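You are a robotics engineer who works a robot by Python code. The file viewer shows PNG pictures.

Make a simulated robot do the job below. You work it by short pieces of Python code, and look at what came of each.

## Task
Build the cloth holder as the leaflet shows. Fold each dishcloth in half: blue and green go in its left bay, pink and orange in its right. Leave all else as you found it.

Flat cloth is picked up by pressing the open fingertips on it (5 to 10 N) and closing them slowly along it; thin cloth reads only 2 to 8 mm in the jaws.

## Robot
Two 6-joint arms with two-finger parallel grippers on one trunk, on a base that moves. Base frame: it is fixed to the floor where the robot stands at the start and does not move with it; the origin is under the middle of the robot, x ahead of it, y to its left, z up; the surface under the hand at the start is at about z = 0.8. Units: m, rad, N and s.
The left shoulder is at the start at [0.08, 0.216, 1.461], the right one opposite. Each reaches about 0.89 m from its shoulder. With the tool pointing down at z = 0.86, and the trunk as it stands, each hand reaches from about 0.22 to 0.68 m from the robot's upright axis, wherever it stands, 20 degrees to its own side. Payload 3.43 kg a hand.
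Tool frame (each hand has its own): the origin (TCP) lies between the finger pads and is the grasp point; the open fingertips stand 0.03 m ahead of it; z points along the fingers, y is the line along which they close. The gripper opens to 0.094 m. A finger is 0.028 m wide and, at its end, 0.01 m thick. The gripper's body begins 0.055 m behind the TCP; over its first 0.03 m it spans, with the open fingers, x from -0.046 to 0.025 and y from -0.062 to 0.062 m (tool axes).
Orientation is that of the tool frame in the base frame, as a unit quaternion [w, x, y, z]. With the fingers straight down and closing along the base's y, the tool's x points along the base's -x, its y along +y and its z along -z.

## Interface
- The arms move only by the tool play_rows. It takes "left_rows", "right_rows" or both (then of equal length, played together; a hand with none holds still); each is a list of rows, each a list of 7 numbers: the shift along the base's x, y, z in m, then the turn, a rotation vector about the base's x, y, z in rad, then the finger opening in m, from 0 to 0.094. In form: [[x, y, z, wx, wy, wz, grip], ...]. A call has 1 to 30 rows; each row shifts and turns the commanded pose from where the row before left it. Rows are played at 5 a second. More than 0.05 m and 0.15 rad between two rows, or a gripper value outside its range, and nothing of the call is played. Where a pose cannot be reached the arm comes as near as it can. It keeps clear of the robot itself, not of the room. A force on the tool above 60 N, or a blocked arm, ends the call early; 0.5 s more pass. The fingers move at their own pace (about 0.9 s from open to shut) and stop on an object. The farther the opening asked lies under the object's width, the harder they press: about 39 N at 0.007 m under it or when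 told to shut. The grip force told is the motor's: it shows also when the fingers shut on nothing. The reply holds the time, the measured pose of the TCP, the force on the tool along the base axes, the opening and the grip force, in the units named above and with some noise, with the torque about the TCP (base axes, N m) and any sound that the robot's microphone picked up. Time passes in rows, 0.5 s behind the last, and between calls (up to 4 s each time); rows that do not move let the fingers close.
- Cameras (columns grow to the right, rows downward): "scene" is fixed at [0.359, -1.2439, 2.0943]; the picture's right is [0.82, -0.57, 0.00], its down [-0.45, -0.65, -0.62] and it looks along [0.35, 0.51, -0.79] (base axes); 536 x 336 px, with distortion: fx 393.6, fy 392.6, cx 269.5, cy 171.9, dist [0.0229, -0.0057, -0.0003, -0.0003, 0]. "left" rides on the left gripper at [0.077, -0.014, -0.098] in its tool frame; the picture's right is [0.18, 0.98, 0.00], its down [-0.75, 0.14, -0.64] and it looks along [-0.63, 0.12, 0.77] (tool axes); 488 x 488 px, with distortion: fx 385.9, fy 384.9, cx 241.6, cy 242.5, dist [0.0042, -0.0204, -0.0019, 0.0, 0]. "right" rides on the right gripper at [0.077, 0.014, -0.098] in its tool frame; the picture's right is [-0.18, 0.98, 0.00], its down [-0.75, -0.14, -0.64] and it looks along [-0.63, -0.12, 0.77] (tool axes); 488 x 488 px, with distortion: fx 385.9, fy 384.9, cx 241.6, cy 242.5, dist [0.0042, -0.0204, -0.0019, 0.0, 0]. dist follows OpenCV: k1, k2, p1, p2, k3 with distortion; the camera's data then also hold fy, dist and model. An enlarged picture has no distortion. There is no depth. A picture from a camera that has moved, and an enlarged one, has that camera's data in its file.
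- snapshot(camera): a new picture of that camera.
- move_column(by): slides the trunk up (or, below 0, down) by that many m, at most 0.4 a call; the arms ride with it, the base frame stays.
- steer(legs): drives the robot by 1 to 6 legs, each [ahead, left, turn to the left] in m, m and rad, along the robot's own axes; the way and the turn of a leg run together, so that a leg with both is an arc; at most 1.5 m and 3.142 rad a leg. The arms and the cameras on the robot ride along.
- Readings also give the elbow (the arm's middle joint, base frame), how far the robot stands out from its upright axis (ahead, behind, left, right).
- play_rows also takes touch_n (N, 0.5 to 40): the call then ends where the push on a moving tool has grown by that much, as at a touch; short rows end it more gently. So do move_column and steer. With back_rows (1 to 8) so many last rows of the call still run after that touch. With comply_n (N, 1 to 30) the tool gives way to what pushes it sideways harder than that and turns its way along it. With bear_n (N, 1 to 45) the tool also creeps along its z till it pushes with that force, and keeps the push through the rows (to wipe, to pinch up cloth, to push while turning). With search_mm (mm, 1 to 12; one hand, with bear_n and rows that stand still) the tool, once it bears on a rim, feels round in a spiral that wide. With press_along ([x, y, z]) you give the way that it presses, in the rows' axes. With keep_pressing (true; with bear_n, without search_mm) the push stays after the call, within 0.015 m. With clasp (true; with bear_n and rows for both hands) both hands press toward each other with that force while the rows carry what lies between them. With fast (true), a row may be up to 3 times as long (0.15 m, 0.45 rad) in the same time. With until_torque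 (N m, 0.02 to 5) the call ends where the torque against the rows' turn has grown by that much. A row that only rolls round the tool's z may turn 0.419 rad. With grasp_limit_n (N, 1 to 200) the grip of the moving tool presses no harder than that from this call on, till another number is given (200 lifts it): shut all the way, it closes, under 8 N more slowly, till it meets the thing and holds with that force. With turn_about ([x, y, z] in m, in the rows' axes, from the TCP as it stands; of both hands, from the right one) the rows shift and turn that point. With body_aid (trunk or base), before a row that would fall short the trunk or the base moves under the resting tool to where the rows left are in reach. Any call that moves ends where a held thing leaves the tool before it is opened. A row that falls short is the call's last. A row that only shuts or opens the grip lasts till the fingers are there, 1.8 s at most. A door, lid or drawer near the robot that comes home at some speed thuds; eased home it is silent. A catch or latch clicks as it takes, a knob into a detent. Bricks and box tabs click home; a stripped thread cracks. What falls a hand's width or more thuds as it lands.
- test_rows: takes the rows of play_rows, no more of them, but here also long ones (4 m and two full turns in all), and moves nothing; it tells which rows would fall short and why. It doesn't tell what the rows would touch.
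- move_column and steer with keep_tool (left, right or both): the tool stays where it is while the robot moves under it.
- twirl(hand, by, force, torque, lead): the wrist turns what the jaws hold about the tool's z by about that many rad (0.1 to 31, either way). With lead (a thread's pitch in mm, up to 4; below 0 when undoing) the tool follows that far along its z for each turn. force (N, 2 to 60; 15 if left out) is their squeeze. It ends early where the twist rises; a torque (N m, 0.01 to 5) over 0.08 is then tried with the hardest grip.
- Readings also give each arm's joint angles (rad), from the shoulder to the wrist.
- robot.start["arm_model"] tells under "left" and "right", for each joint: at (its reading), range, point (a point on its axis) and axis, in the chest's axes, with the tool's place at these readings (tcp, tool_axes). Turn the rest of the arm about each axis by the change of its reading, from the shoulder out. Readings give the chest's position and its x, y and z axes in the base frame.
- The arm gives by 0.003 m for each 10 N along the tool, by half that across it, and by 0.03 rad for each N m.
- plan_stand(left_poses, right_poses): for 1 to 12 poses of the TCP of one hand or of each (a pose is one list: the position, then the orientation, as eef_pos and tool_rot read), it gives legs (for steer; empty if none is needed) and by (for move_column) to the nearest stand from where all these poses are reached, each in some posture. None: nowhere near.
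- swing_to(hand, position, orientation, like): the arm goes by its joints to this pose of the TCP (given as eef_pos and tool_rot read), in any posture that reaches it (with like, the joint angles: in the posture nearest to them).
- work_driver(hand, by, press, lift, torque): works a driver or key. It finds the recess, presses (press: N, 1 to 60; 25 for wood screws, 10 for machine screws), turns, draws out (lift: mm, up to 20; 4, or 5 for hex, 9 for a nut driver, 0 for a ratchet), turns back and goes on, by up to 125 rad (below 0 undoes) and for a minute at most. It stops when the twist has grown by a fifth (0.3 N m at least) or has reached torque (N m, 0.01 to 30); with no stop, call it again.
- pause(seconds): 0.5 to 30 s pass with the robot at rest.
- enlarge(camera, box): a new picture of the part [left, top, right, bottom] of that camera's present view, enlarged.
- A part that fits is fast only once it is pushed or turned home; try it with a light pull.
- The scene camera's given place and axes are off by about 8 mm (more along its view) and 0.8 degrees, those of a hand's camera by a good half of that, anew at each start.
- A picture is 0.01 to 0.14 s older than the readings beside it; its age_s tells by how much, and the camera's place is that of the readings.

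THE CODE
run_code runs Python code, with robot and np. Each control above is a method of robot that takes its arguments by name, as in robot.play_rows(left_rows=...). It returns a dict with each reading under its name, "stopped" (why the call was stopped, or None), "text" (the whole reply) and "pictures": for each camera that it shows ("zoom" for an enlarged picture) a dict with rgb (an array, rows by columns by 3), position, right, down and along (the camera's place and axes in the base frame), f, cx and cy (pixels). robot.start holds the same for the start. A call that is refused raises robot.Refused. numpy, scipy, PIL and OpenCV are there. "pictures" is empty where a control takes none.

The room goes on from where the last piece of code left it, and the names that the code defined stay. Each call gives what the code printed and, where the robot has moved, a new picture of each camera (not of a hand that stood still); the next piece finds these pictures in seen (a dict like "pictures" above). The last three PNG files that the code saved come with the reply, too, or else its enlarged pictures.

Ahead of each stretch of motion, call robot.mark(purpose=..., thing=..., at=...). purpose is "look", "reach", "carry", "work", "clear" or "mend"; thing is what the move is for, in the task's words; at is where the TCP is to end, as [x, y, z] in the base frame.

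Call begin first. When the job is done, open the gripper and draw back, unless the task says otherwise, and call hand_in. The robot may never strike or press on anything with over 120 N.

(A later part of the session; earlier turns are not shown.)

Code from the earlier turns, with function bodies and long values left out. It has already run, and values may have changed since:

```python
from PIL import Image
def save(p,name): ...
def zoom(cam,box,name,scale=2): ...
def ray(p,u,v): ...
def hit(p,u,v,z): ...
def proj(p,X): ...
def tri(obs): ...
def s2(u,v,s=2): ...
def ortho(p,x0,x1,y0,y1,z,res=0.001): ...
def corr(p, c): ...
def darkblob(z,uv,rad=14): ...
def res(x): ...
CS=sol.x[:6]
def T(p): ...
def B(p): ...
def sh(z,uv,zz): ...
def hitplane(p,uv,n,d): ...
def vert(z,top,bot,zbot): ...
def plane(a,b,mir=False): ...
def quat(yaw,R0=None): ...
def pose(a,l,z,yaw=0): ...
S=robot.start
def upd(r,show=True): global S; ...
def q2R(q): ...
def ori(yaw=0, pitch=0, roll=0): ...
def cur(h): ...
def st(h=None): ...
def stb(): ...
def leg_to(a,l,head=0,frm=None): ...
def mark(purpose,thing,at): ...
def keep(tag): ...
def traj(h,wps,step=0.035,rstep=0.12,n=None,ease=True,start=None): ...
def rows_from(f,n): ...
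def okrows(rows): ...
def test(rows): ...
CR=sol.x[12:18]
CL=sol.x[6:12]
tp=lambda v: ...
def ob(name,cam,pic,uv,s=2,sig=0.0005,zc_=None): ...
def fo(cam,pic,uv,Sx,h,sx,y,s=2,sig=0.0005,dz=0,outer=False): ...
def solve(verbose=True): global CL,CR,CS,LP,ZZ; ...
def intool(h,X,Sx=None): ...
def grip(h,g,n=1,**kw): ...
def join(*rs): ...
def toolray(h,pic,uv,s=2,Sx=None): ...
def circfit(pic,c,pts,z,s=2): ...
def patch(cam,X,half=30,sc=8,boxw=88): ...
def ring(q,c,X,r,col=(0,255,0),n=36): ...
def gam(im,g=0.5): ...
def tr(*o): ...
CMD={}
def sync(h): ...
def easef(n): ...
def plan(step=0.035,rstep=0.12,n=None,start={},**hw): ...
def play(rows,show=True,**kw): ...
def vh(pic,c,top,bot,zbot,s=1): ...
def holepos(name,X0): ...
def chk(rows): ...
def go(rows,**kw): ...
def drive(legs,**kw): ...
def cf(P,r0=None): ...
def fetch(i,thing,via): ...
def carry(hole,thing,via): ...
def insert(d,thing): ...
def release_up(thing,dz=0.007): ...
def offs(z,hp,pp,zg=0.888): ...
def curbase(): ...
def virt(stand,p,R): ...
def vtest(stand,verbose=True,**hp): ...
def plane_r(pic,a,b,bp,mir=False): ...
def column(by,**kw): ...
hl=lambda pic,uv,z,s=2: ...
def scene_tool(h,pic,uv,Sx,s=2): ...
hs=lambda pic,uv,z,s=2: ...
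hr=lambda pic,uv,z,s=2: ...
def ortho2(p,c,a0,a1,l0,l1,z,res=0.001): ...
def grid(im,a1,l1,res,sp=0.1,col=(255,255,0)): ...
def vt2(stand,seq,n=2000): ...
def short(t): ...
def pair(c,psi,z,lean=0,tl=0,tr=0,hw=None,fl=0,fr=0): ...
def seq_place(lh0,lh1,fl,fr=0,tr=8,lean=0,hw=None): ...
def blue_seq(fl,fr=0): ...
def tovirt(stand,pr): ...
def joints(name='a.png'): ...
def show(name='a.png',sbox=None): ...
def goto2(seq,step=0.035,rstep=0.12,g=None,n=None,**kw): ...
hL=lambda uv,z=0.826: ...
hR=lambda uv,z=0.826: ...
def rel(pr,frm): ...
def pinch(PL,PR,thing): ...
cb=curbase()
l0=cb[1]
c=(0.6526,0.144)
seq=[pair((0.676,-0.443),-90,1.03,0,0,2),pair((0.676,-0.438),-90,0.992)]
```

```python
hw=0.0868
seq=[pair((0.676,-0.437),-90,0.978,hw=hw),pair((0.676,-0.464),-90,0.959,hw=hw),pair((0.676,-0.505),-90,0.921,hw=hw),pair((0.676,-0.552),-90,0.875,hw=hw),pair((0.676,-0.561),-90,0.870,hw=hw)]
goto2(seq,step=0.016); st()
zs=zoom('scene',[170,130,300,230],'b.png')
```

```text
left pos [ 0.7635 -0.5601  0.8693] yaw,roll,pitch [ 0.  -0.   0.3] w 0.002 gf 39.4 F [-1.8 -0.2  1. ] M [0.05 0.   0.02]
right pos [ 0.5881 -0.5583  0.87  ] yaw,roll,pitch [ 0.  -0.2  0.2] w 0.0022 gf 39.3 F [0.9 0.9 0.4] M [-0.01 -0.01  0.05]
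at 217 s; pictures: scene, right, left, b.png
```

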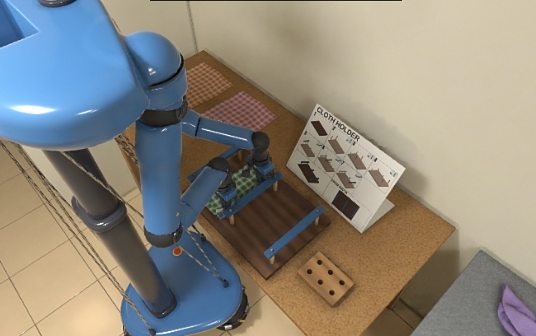

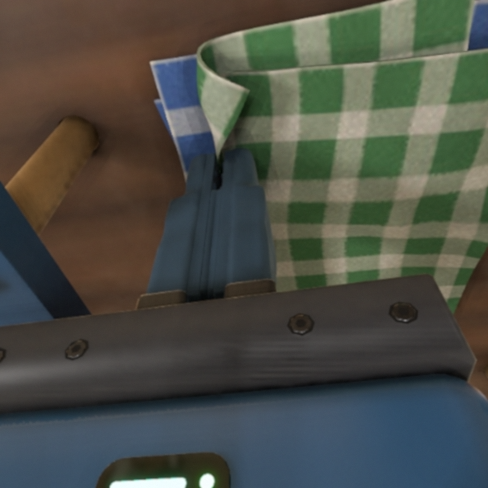

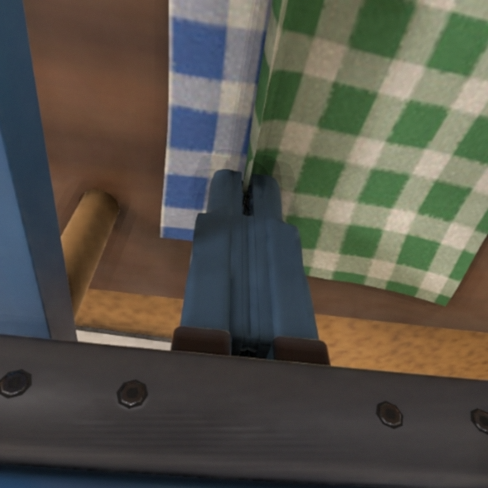

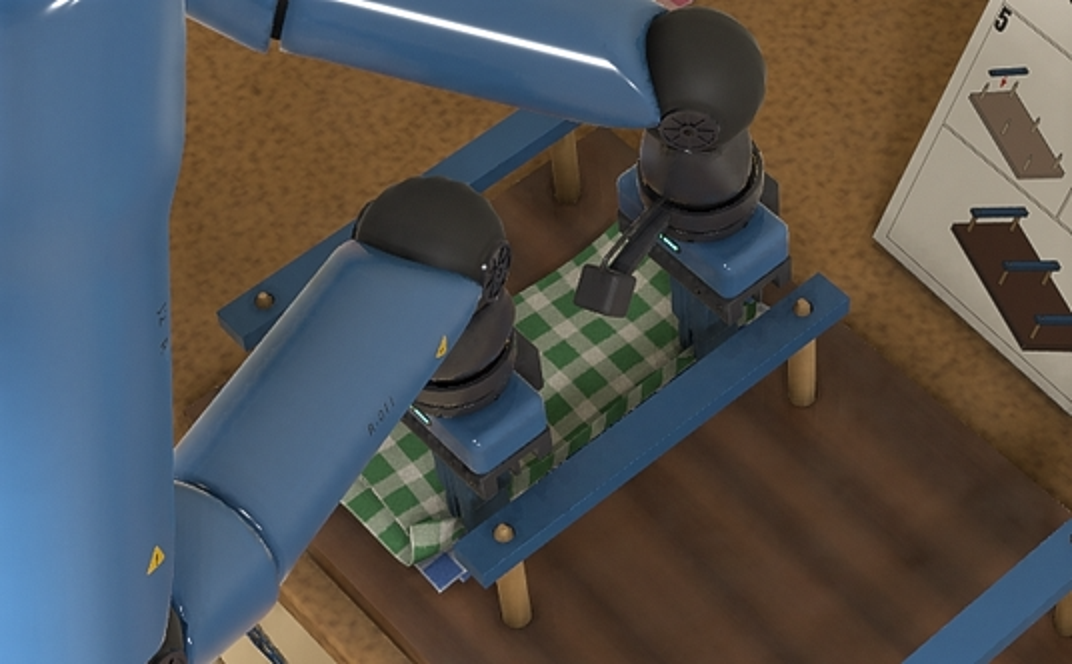

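```python
mark('clear','green dishcloth',[0.588,-0.57,0.97])
goto2([pair((0.676,-0.563),-90,0.869,hw=hw)],g=0.018,n=1); st()
z1=zoom('right',[110,0,350,240],'a.png')
```

```text
left pos [ 0.7626 -0.5632  0.8676] yaw,roll,pitch [ 0.  -0.   0.3] w 0.0181 gf 0.1 F [-1.1  0.2 -0.9] M [-0.02  0.    0.  ]
right pos [ 0.5883 -0.5601  0.8697] yaw,roll,pitch [ 0.  -0.2  0.2] w 0.0181 gf 0.0 F [-0.5  0.4  0.2] M [-0.01  0.02 -0.03]
at 218 s; pictures: scene, right, left, a.png
```

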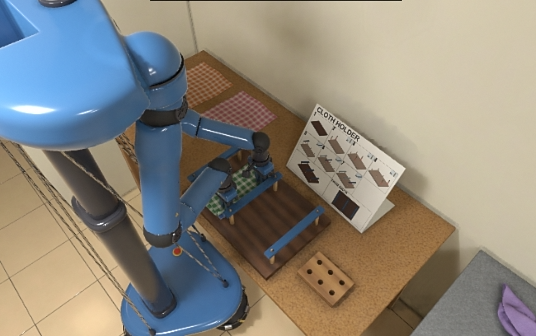

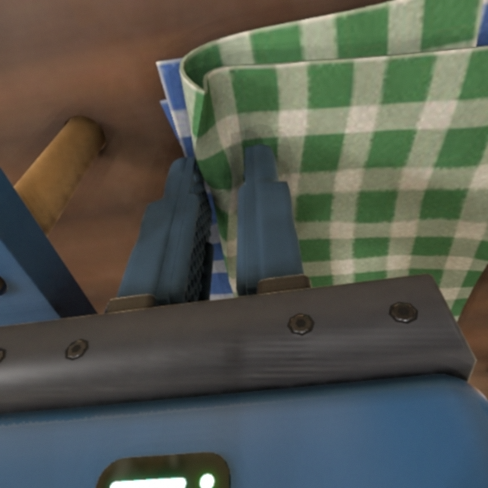

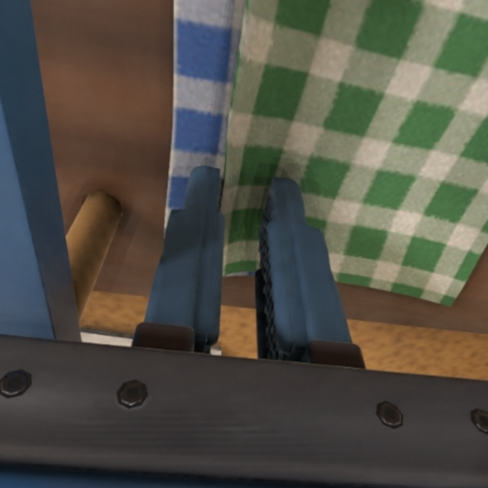

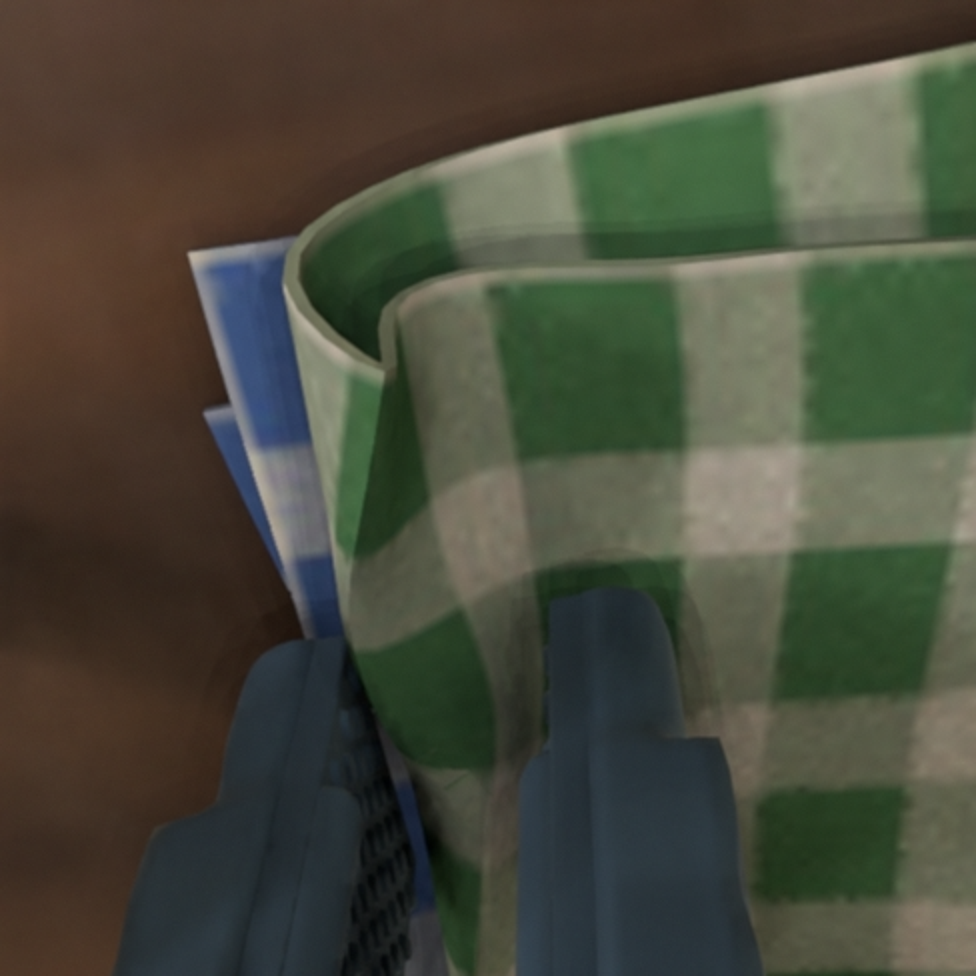

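```python
goto2([pair((0.676,-0.572),-90,0.871,hw=hw),pair((0.676,-0.572),-90,0.89,hw=hw),pair((0.676,-0.568),-90,0.972,hw=hw)],step=0.02,g=0.018); st()
zs=zoom('scene',[170,130,300,230],'b.png')
```

```text
left pos [ 0.7632 -0.5673  0.9707] yaw,roll,pitch [ 0.  -0.   0.3] w 0.0181 gf 0.0 F [0.4 0.4 0. ] M [0.   0.01 0.02]
right pos [ 0.5889 -0.5663  0.9723] yaw,roll,pitch [ 0.  -0.2  0.2] w 0.0181 gf 0.0 F [-0.2  0.2 -0.2] M [-0.01 -0.02 -0.01]
at 220 s; pictures: scene, right, left, b.png
```

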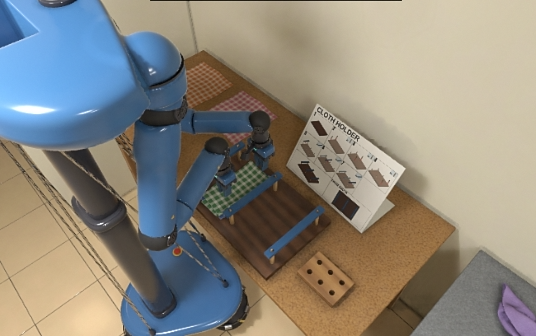

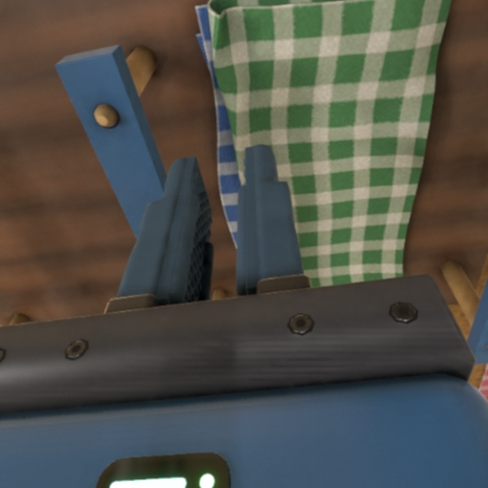

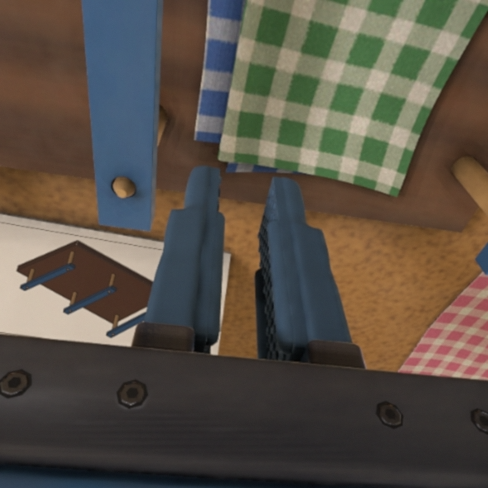

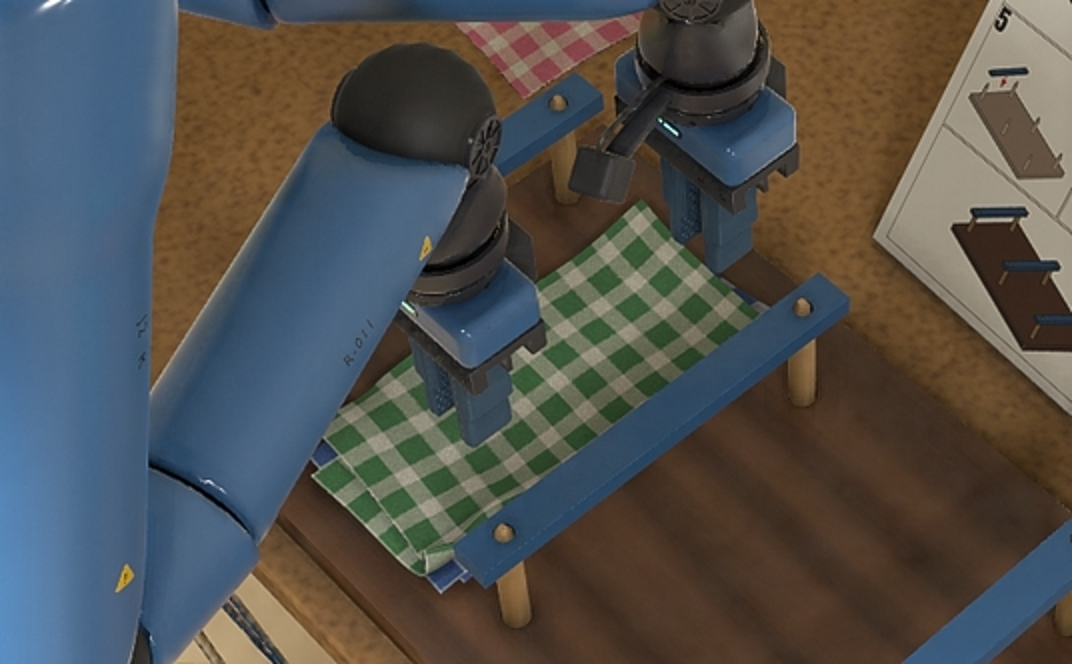

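```python
z1=zoom('right',[170,0,290,120],'a.png')
q=patch('scene',[0.56,-0.53,0.83],half=110,sc=4); Image.fromarray(q['rgb']).save('b.png')
```

```text
at 220 s; pictures: a.png, b.png
```

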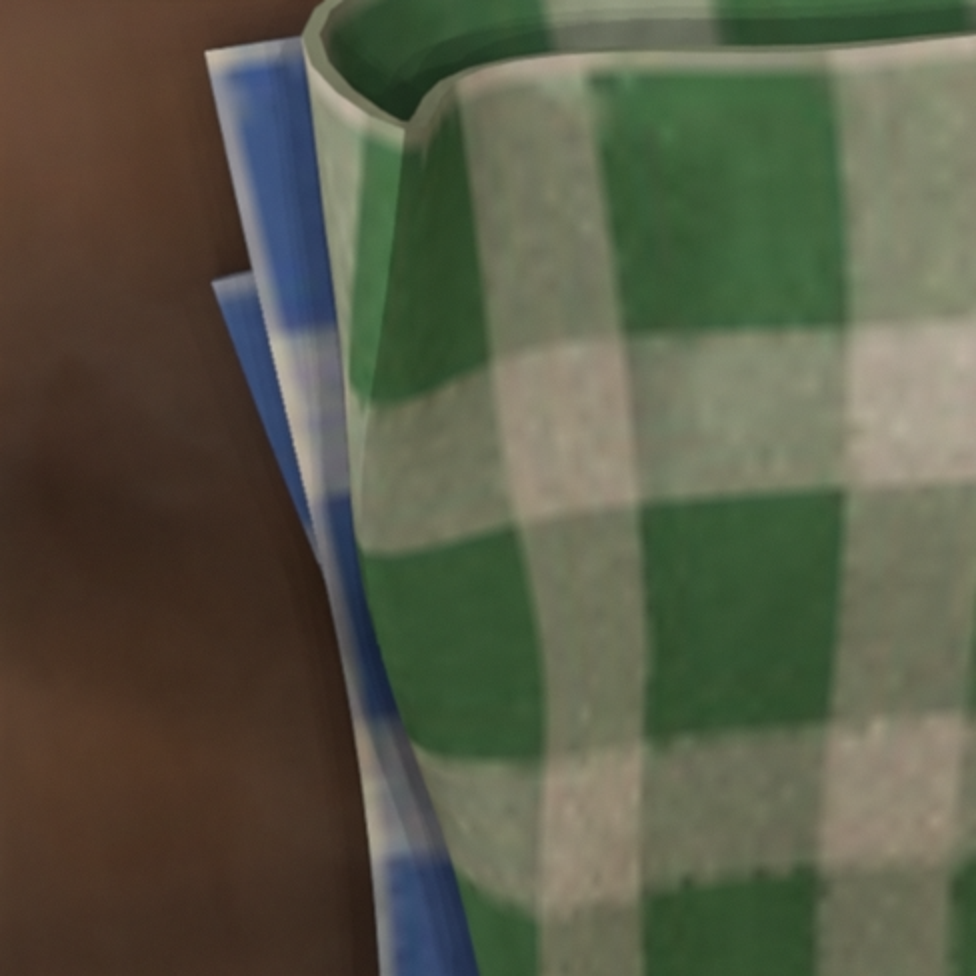

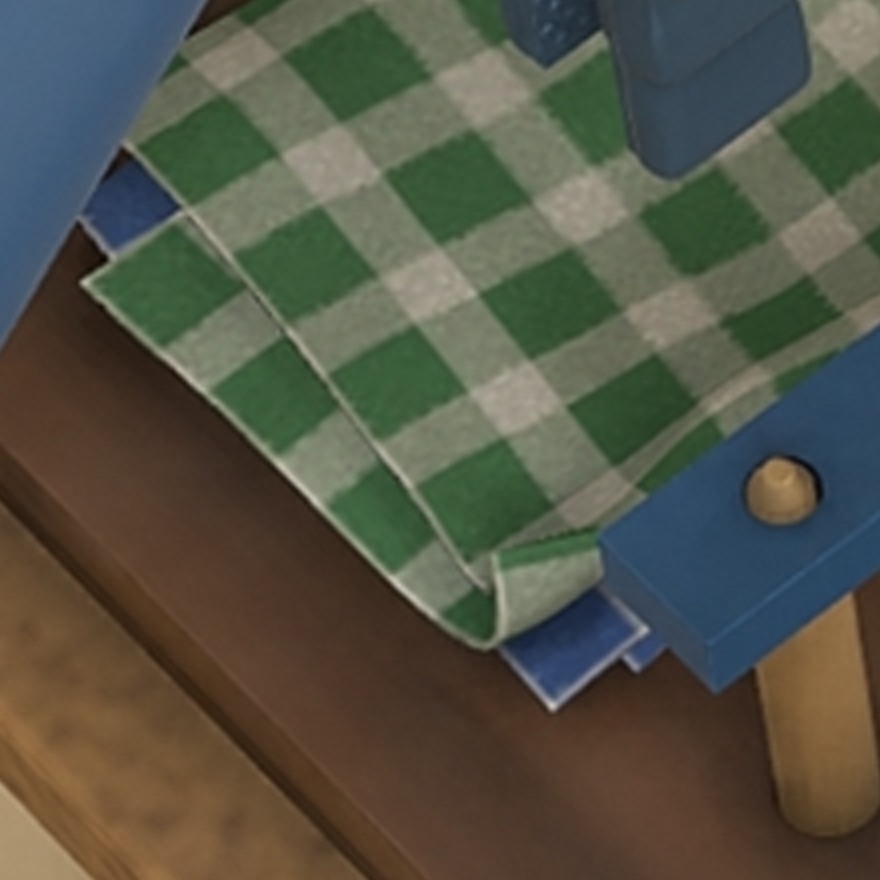

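```python
X,e=tri([(corr(z1,CR),*s2(408,128)),(corr(q,CS),497,553)]); print('apex',T(X),e)
X,e=tri([(corr(z1,CR),*s2(207,52)),(corr(q,CS),553,711)]); print('blue corner',T(X),e)
print('green bottom corner',hs(q,(80,283),0.829,1),'top edge',hs(q,(123,145),0.832,1),hs(q,(483,588),0.832,1),hs(q,(487,650),0.829,1))
print('far',hL((396,195),0.832),hL((219,159),0.832))
Image.fromarray(np.hstack([grid(ortho2(pp,cc,0.50,0.85,-0.65,-0.39,0.831,0.0005),0.85,-0.39,0.0005,0.05) for pp,cc in ((zs,CS),(seen['right'],CR),(seen['left'],CL))])).save('b.png')
```

```text
apex [ 0.5463 -0.5635  0.8498] [np.float64(0.0008943131229981619), np.float64(0.0008943131229983452)]
blue corner [ 0.5427 -0.5781  0.8255] [np.float64(0.0002920927843665965), np.float64(0.00029209278436662073)]
green bottom corner [ 0.537  -0.4657  0.829 ] top edge [ 0.5573 -0.451   0.832 ] [ 0.5471 -0.5568  0.832 ] [ 0.5414 -0.5644  0.829 ]
far [ 0.8095 -0.4452] [ 0.8025 -0.5745]
at 220 s; pictures: b.png
```

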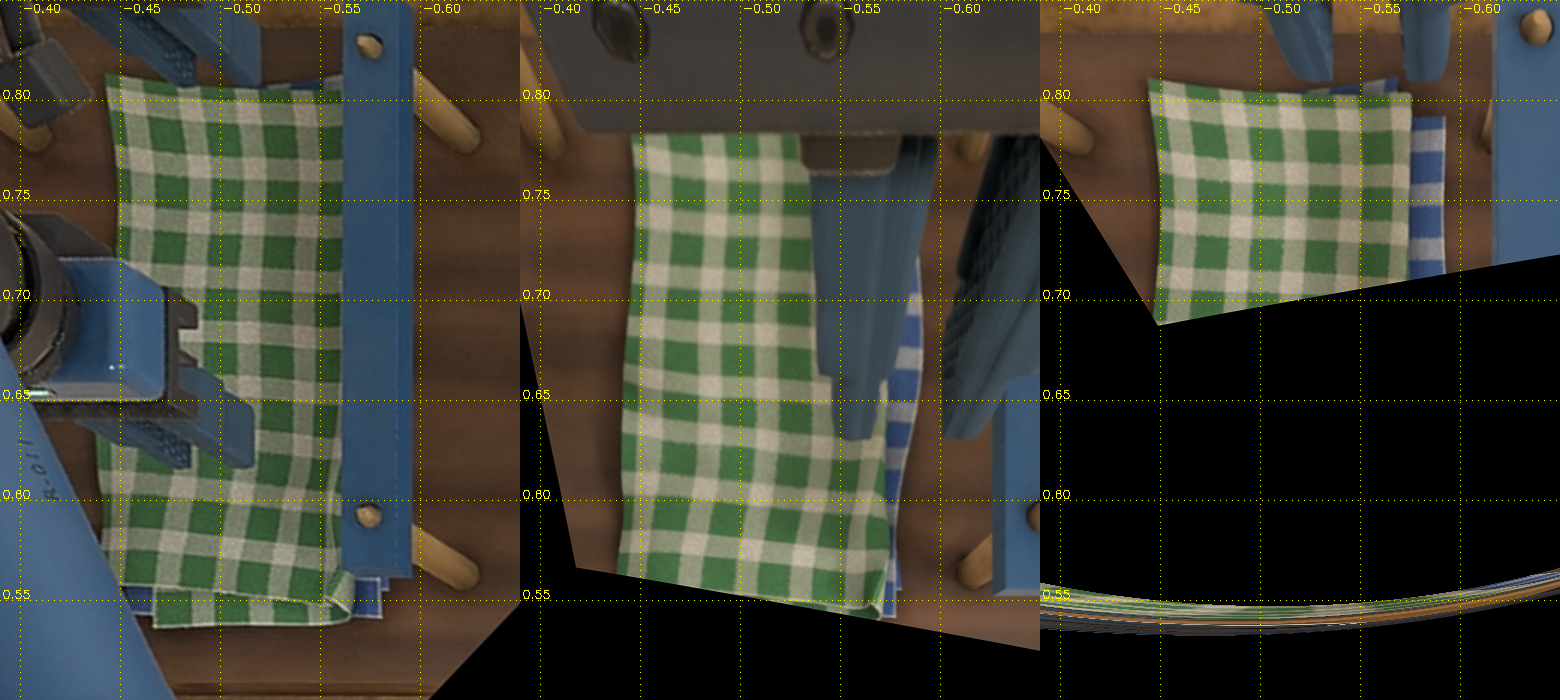

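```python
mark('mend','green dishcloth',[0.558,-0.574,0.864])
go(plan(step=0.025,right=[([0.563,-0.538,0.91],ori(0),0.004),([0.558,-0.535,0.870],None,0.004)])); st('right')
z1=zoom('right',[110,0,350,240],'a.png',1)
go(plan(step=0.01,right=[([0.558,-0.55,0.868],None,None),([0.558,-0.576,0.866],None,None)])); st('right')
z1=zoom('right',[110,0,350,240],'b.png',1)
```

```text
right pos [ 0.5575 -0.532   0.8707] yaw,roll,pitch [ 0.  -0.2  0.2] w 0.0044 gf 0.1 F [-0.4  0.2  0. ] M [-0.01  0.02  0.  ]
right pos [ 0.5587 -0.5745  0.8668] yaw,roll,pitch [ 0.  -0.2  0.2] w 0.0044 gf 0.0 F [-1.3  0.2 -0.4] M [ 0.    0.01 -0.06]
at 224 s; pictures: scene, right, a.png, b.png
```

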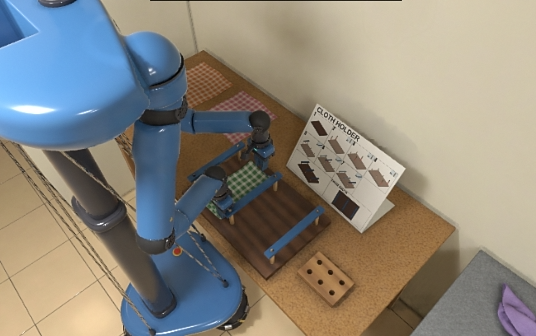

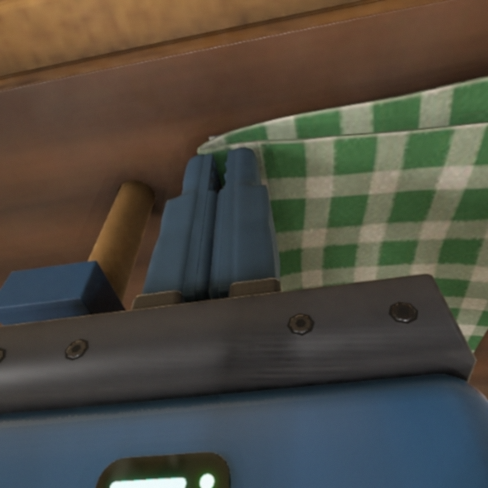

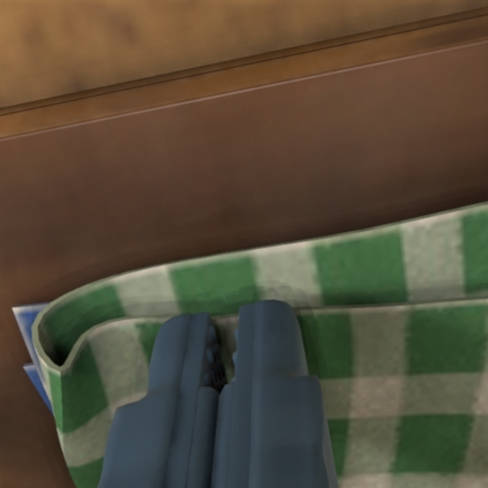

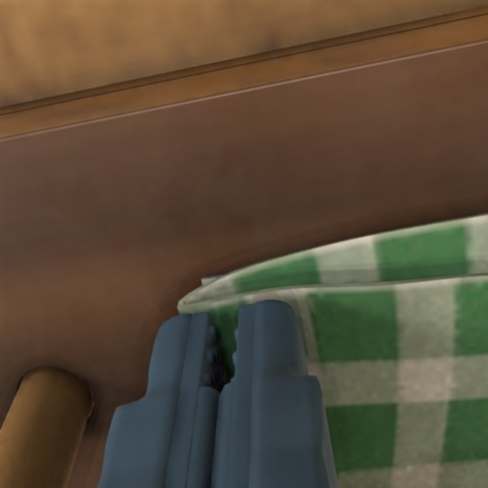

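```python
mark('clear','green dishcloth',[0.588,-0.568,0.97])
go(plan(step=0.03,right=[([0.559,-0.575,0.90],None,None),([0.588,-0.568,0.972],None,0.018)]))
zs=zoom('scene',[170,130,300,230],'a.png')
mark('reach','pink dishcloth',[0.96,-0.267,0.83])
drive([leg_to(0.36,-0.20)]); st()
PL=np.array([0.973,-0.091]); PR=np.array([0.961,-0.2665]); th=np.degrees(np.arctan2(PL[0]-PR[0],PL[1]-PR[1])); print(th)
p=(CMD['left'][0]+CMD['right'][0])/2
seq=[pair((0.76,p[1]+0.055),-62,0.972),pair((0.86,p[1]+0.12),-32,0.96),dict(left=([*PL,0.93],ori(90-th)),right=([*PR,0.93],ori(90-th)))]
goto2(seq,step=0.04,rstep=0.13,g=0.05); st()
Image.fromarray(np.hstack([grid(ortho2(robot.snapshot(camera=h)['pictures'][h],cc,0.80,1.14,-0.34,0.0,0.801,0.0007),1.14,0.0,0.0007,0.05) for h,cc in (('left',CL),('right',CR))])).save('b.png')
zs=zoom('scene',[170,130,300,230],'c.png')
```

```text
base [ 0.3614 -0.2014] head 0.2 chest z 1.5049 t 227.4
left pos [ 0.7775 -0.3561  0.9705] yaw,roll,pitch [0.2 0.2 0.2] w 0.0181 gf 0.0 F [-0.1 -0.7  0.2] M [ 0.03  0.01 -0.02]
right pos [ 0.601  -0.3559  0.9714] yaw,roll,pitch [ 0.3 -0.   0.1] w 0.0183 gf 0.1 F [ 0.4  0.  -0.7] M [ 0.04 -0.02  0.  ]
3.9115718125286656
left pos [ 0.9728 -0.0881  0.9308] yaw,roll,pitch [86.4 -0.3  0.2] w 0.0501 gf 0.1 F [-0.   0.5  0.2] M [-0.   -0.03 -0.03]
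right pos [ 0.9621 -0.2632  0.9309] yaw,roll,pitch [86.  -0.1  0.4] w 0.0506 gf 0.0 F [-0.4  0.6 -0.1] M [-0.03  0.01 -0.01]
at 231 s; pictures: scene, right, left, a.png, b.png, c.png
```

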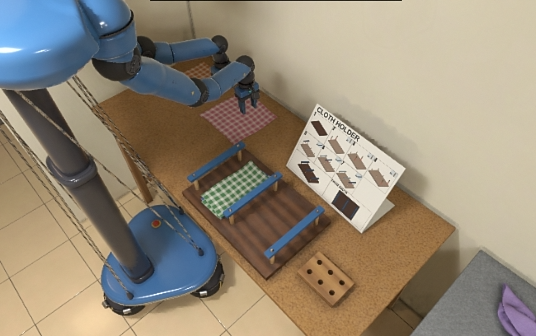

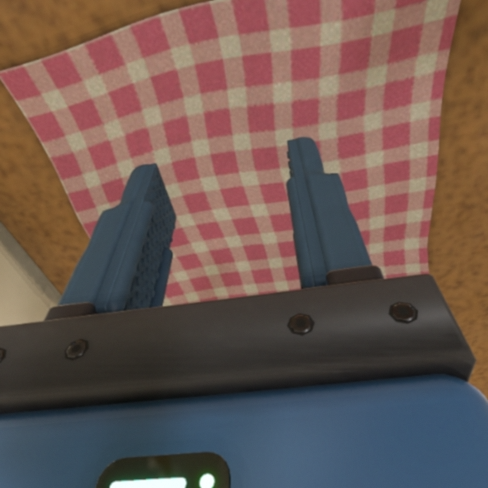

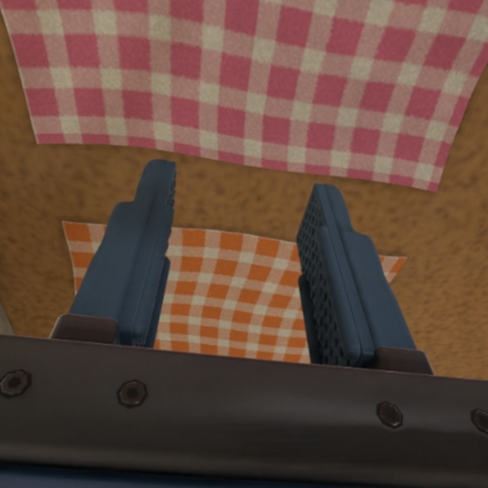

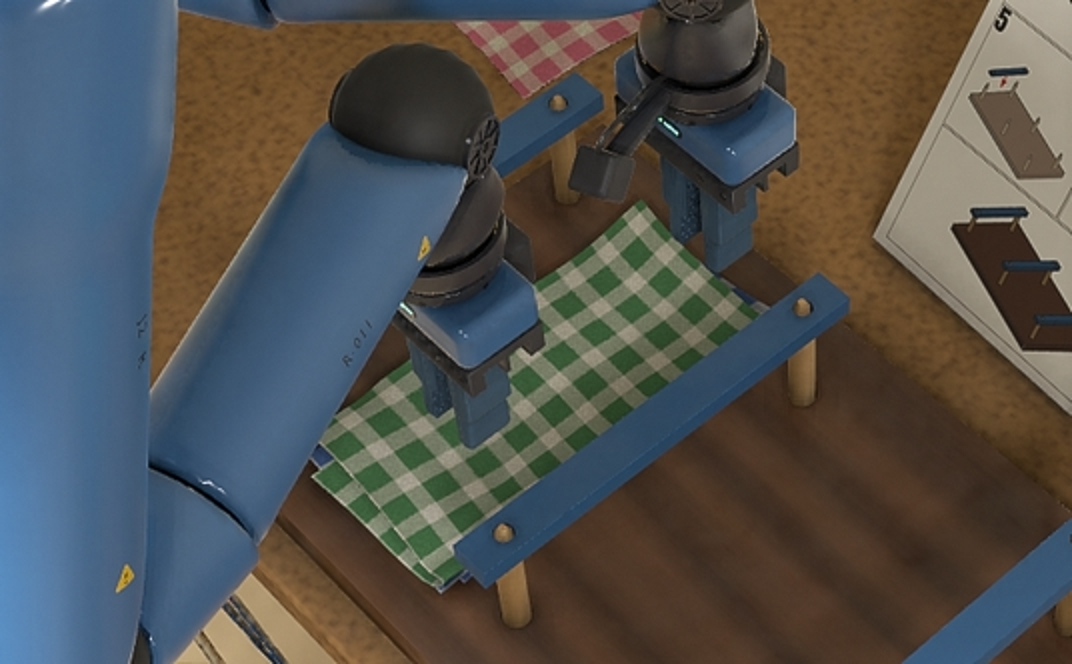

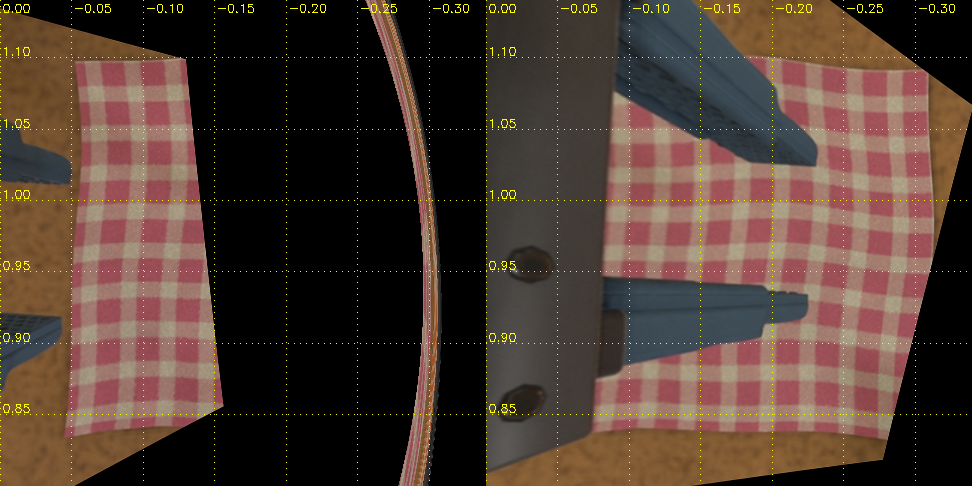

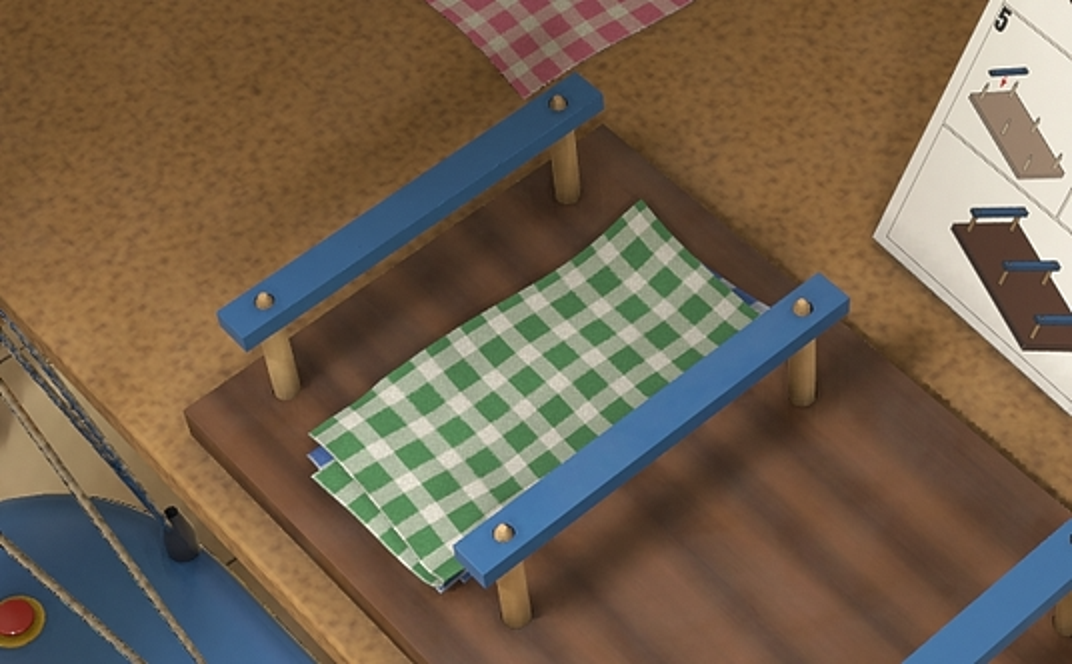

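```python
def pinch2(PL,PR,thing):
    th=np.degrees(np.arctan2(PL[0]-PR[0],PL[1]-PR[1]))
    for h in ('left','right'): CMD[h]=(cur(h)[0],CMD[h][1])
    go(plan(n=2,left=[([*PL,0.836],ori(90-th),0.05)],right=[([*PR,0.836],ori(90-th),0.05)]))
    mark('work',thing,[*PR,0.83])
    rows=[[0,0,0,0,0,0,0.05]]*4
    play({'left_rows':rows,'right_rows':rows},bear_n=7); st()
    gs=list(np.linspace(0.045,0.0,10))+[0.0]
    while gs:
        rows=[[0,0,0,0,0,0,float(g)] for g in gs]
        r=play({'left_rows':rows,'right_rows':rows},bear_n=6)
        if not r.get('stopped'): break
        w=min(S['left_width'],S['right_width']); print('at',w)
        gs=[g for g in gs if g<w-0.003] or [0.0]
        if w<0.016:
            rows=[[0,0,0,0,0,0,0.006],[0,0,0,0,0,0,0.0],[0,0,0,0,0,0,0.0]]; play({'left_rows':rows,'right_rows':rows}); break
    st()
    for h in ('left','right'): CMD[h]=(cur(h)[0],ori(90-th))
    return th
column(-0.085)
th=pinch2(np.array([0.9735,-0.091]),np.array([0.957,-0.266]),'pink dishcloth')
z1=zoom('right',[110,20,350,260],'a.png',1); z2=zoom('left',[130,60,370,300],'b.png',1)
```

```text
base [ 0.3595 -0.1994] head 0.26 chest z 1.4205 t 233.0
left pos [ 0.9737 -0.0908  0.8321] yaw,roll,pitch [84.9  0.  -0. ] w 0.0501 gf 0.2 F [-2.9  0.9  8.4] M [0.06 0.14 0.03]
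right pos [ 0.9576 -0.265   0.8306] yaw,roll,pitch [84.7  0.1  0.3] w 0.0496 gf 0.1 F [ 1.1 -1.1  5.2] M [0.01 0.07 0.  ]
left pos [ 0.975  -0.0909  0.8319] yaw,roll,pitch [85.1  0.   0.6] w 0.0023 gf 39.0 F [0.7 1.  7. ] M [ 0.02 -0.    0.03]
right pos [ 0.9572 -0.2649  0.8306] yaw,roll,pitch [84.5  0.2  0.4] w 0.0021 gf 39.3 F [-0.4  0.7  5.6] M [-0.02  0.04  0.  ]
at 240 s; pictures: scene, right, left, a.png, b.png
```

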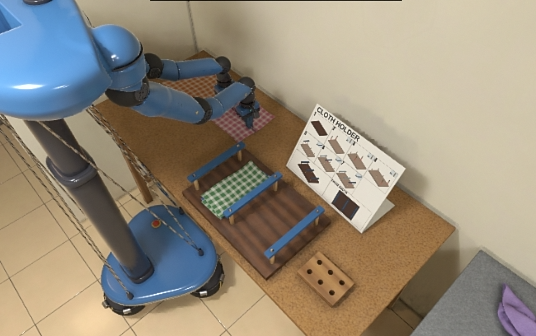

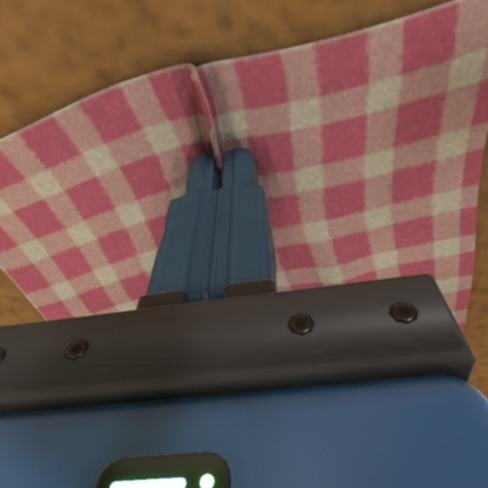

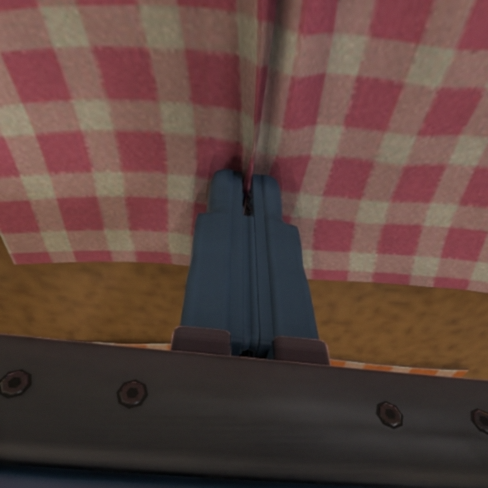

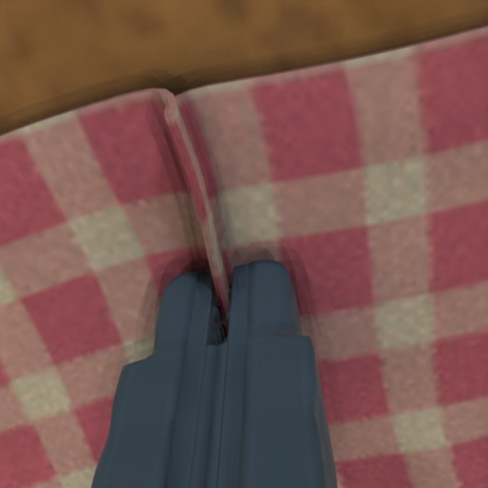

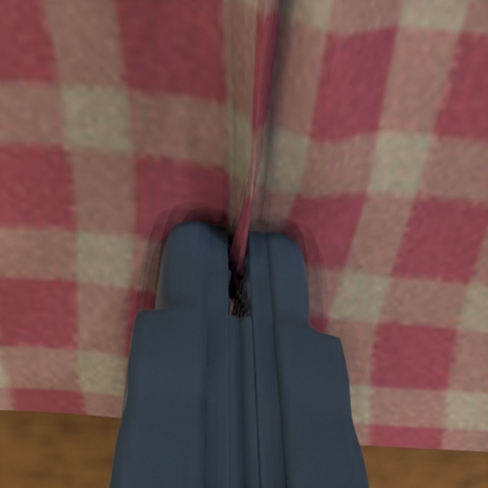

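```python
HW=0.087
mark('carry','pink dishcloth',[0.588,-0.652,0.99])
column(0.085); st()
cb=curbase(); l0=cb[1]; c=(CMD['left'][0]+CMD['right'][0])[:2]/2
seq=[pair(c,-th,0.96),pair((0.93,c[1]-0.005),-14,1.03,0,1,1),pair((0.84,l0),-40,1.072,0,5,9),pair((0.75,l0-0.022),-68,1.078,0,8,12),pair((0.69,l0-0.035),-90,1.076,0,7,12)]
goto2(seq,step=0.032,rstep=0.09); st()
zs=zoom('scene',[140,80,270,180],'a.png')
```

```text
base [ 0.3595 -0.1994] head 0.26 chest z 1.5036 t 241.5
left pos [ 0.9727 -0.0905  0.9128] yaw,roll,pitch [84.9 -0.   0.3] w 0.0023 gf 39.1 F [ 0.2 -1.  -0.6] M [-0.03 -0.01 -0.01]
right pos [ 0.9575 -0.2668  0.9125] yaw,roll,pitch [84.5  0.2  0.3] w 0.0021 gf 39.2 F [-0.1  0.1  0.6] M [0.   0.02 0.  ]
left pos [ 0.7771 -0.2342  1.0762] yaw,roll,pitch [ 0.3 -0.1  7. ] w 0.0021 gf 38.8 F [-1.6 -1.2  0.5] M [-0.02 -0.02  0.03]
right pos [ 0.6005 -0.2337  1.0764] yaw,roll,pitch [ 0.  -0.3 11.7] w 0.0021 gf 39.7 F [ 0.8  1.2 -0.1] M [0.   0.   0.08]
at 246 s; pictures: scene, right, left, a.png
```

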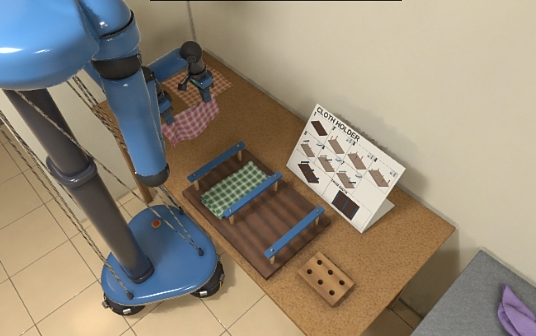

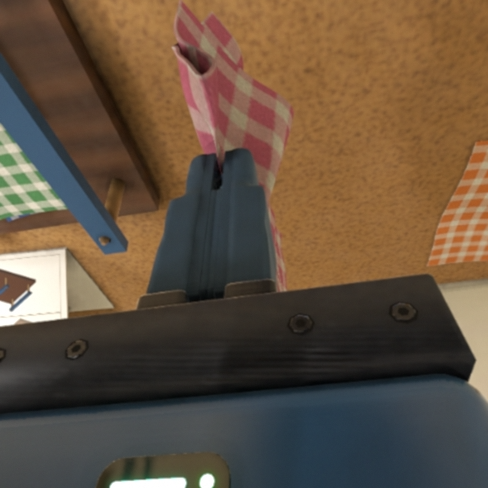

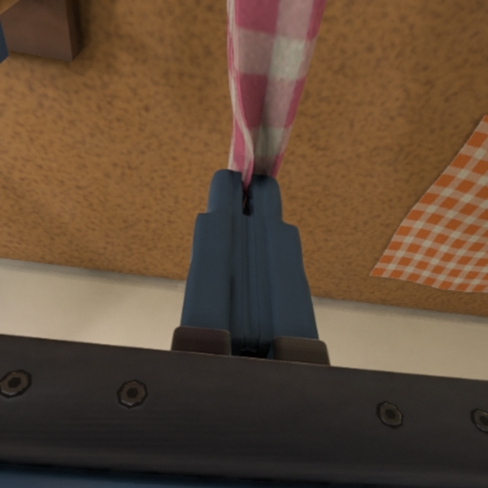

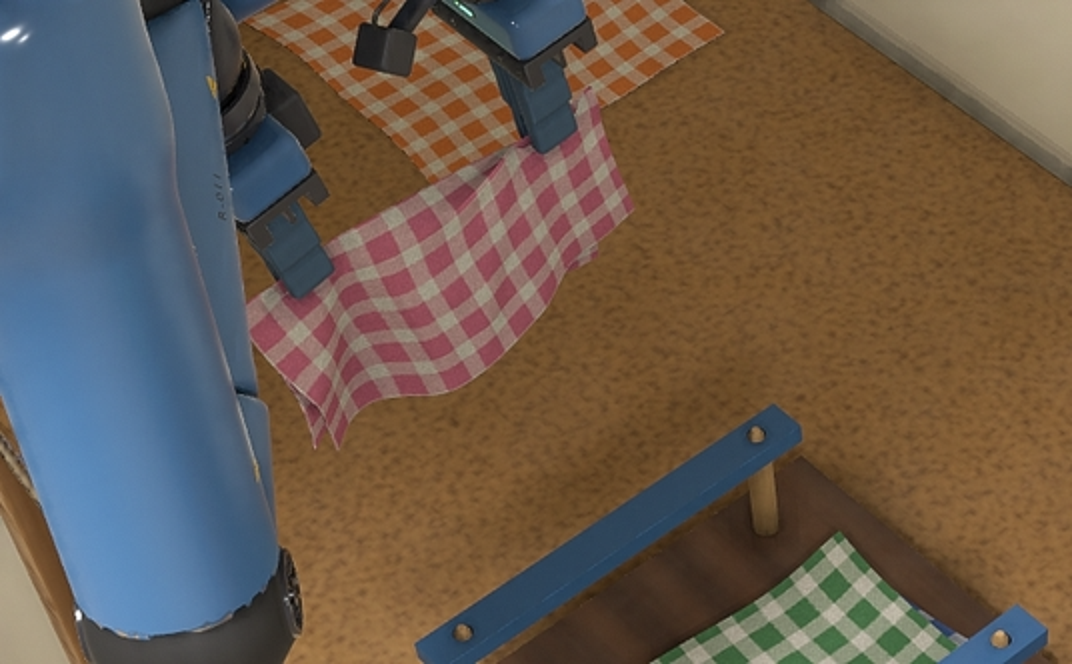

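```python
drive([leg_to(0.346,-0.628)]); st()
seq=[pair((0.676,-0.66),-90,1.03,0,0,2),pair((0.676,-0.655),-90,0.988)]
goto2(seq,step=0.022); st()
z1=zoom('right',[110,0,350,240],'a.png')
```

```text
base [ 0.3485 -0.627 ] head 0.09 chest z 1.5053 t 250.5
left pos [ 0.7631 -0.6596  1.0764] yaw,roll,pitch [ 0.1 -0.2  7. ] w 0.0021 gf 38.7 F [-0.4 -0.7 -0.9] M [-0.04  0.04  0.08]
right pos [ 0.5868 -0.6591  1.0756] yaw,roll,pitch [ 0.  -0.5 11.8] w 0.0021 gf 38.6 F [ 0.9  0.1 -0.1] M [0.   0.   0.02]
left pos [ 0.7638 -0.6555  0.9873] yaw,roll,pitch [-0.2  0.2 -0.1] w 0.0021 gf 38.7 F [0.1 0.2 0.7] M [0.   0.   0.03]
right pos [ 0.5885 -0.6553  0.988 ] yaw,roll,pitch [-0.3  0.1  0.1] w 0.0021 gf 38.6 F [ 0.1  0.9 -0.2] M [-0.01  0.05  0.03]
at 253 s; pictures: scene, right, left, a.png
```

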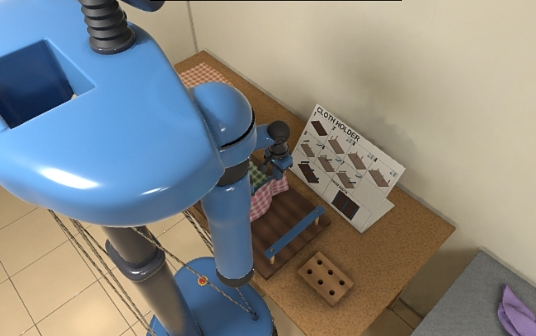

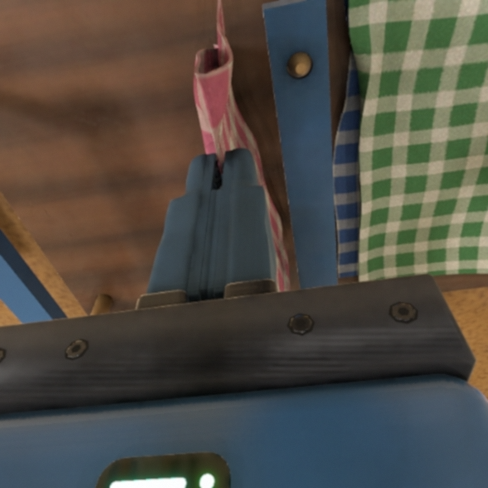

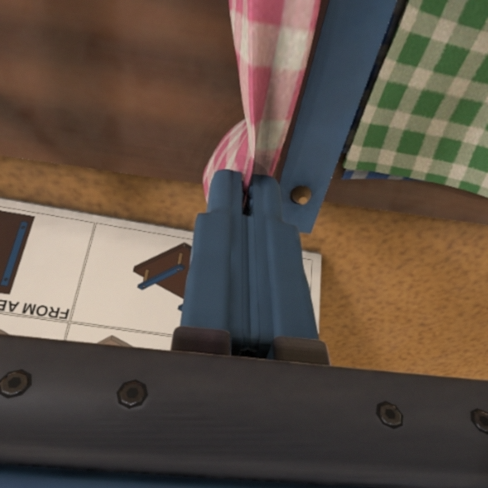

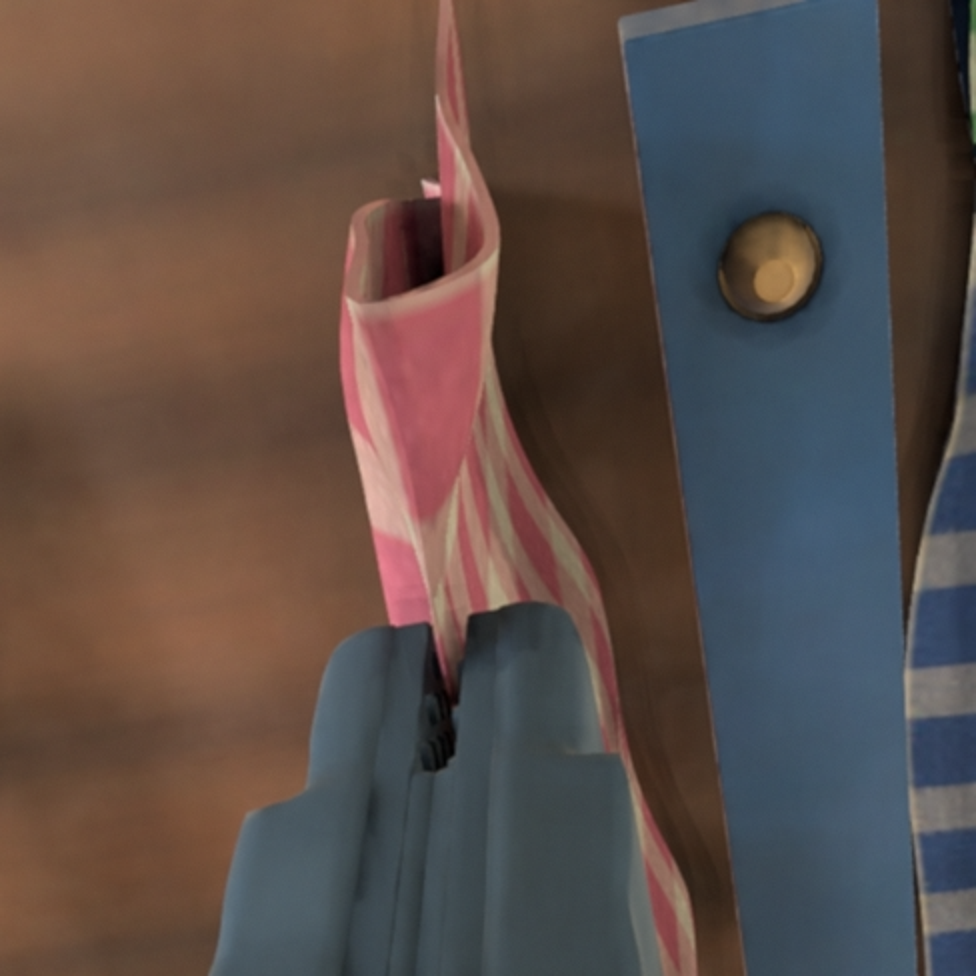

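```python
seq=[pair((0.676,-0.655),-90,0.974),pair((0.676,-0.681),-90,0.955),pair((0.676,-0.721),-90,0.917),pair((0.676,-0.768),-90,0.870),pair((0.676,-0.777),-90,0.865)]
goto2(seq,step=0.016); st(); show('a.png')
mark('clear','pink dishcloth',[0.588,-0.785,0.97])
goto2([pair((0.676,-0.779),-90,0.864)],g=0.018,n=1); show('b.png')
```

```text
left pos [ 0.7613 -0.7778  0.8664] yaw,roll,pitch [-0.2  0.2  0. ] w 0.0021 gf 39.3 F [-0.7 -0.6  1. ] M [-0.04  0.03  0.04]
right pos [ 0.5887 -0.7773  0.8653] yaw,roll,pitch [-0.3  0.2  0.1] w 0.0021 gf 39.2 F [0.2 0.4 1. ] M [-0.02 -0.01  0.02]
at 258 s; pictures: scene, right, left, a.png, b.png
```

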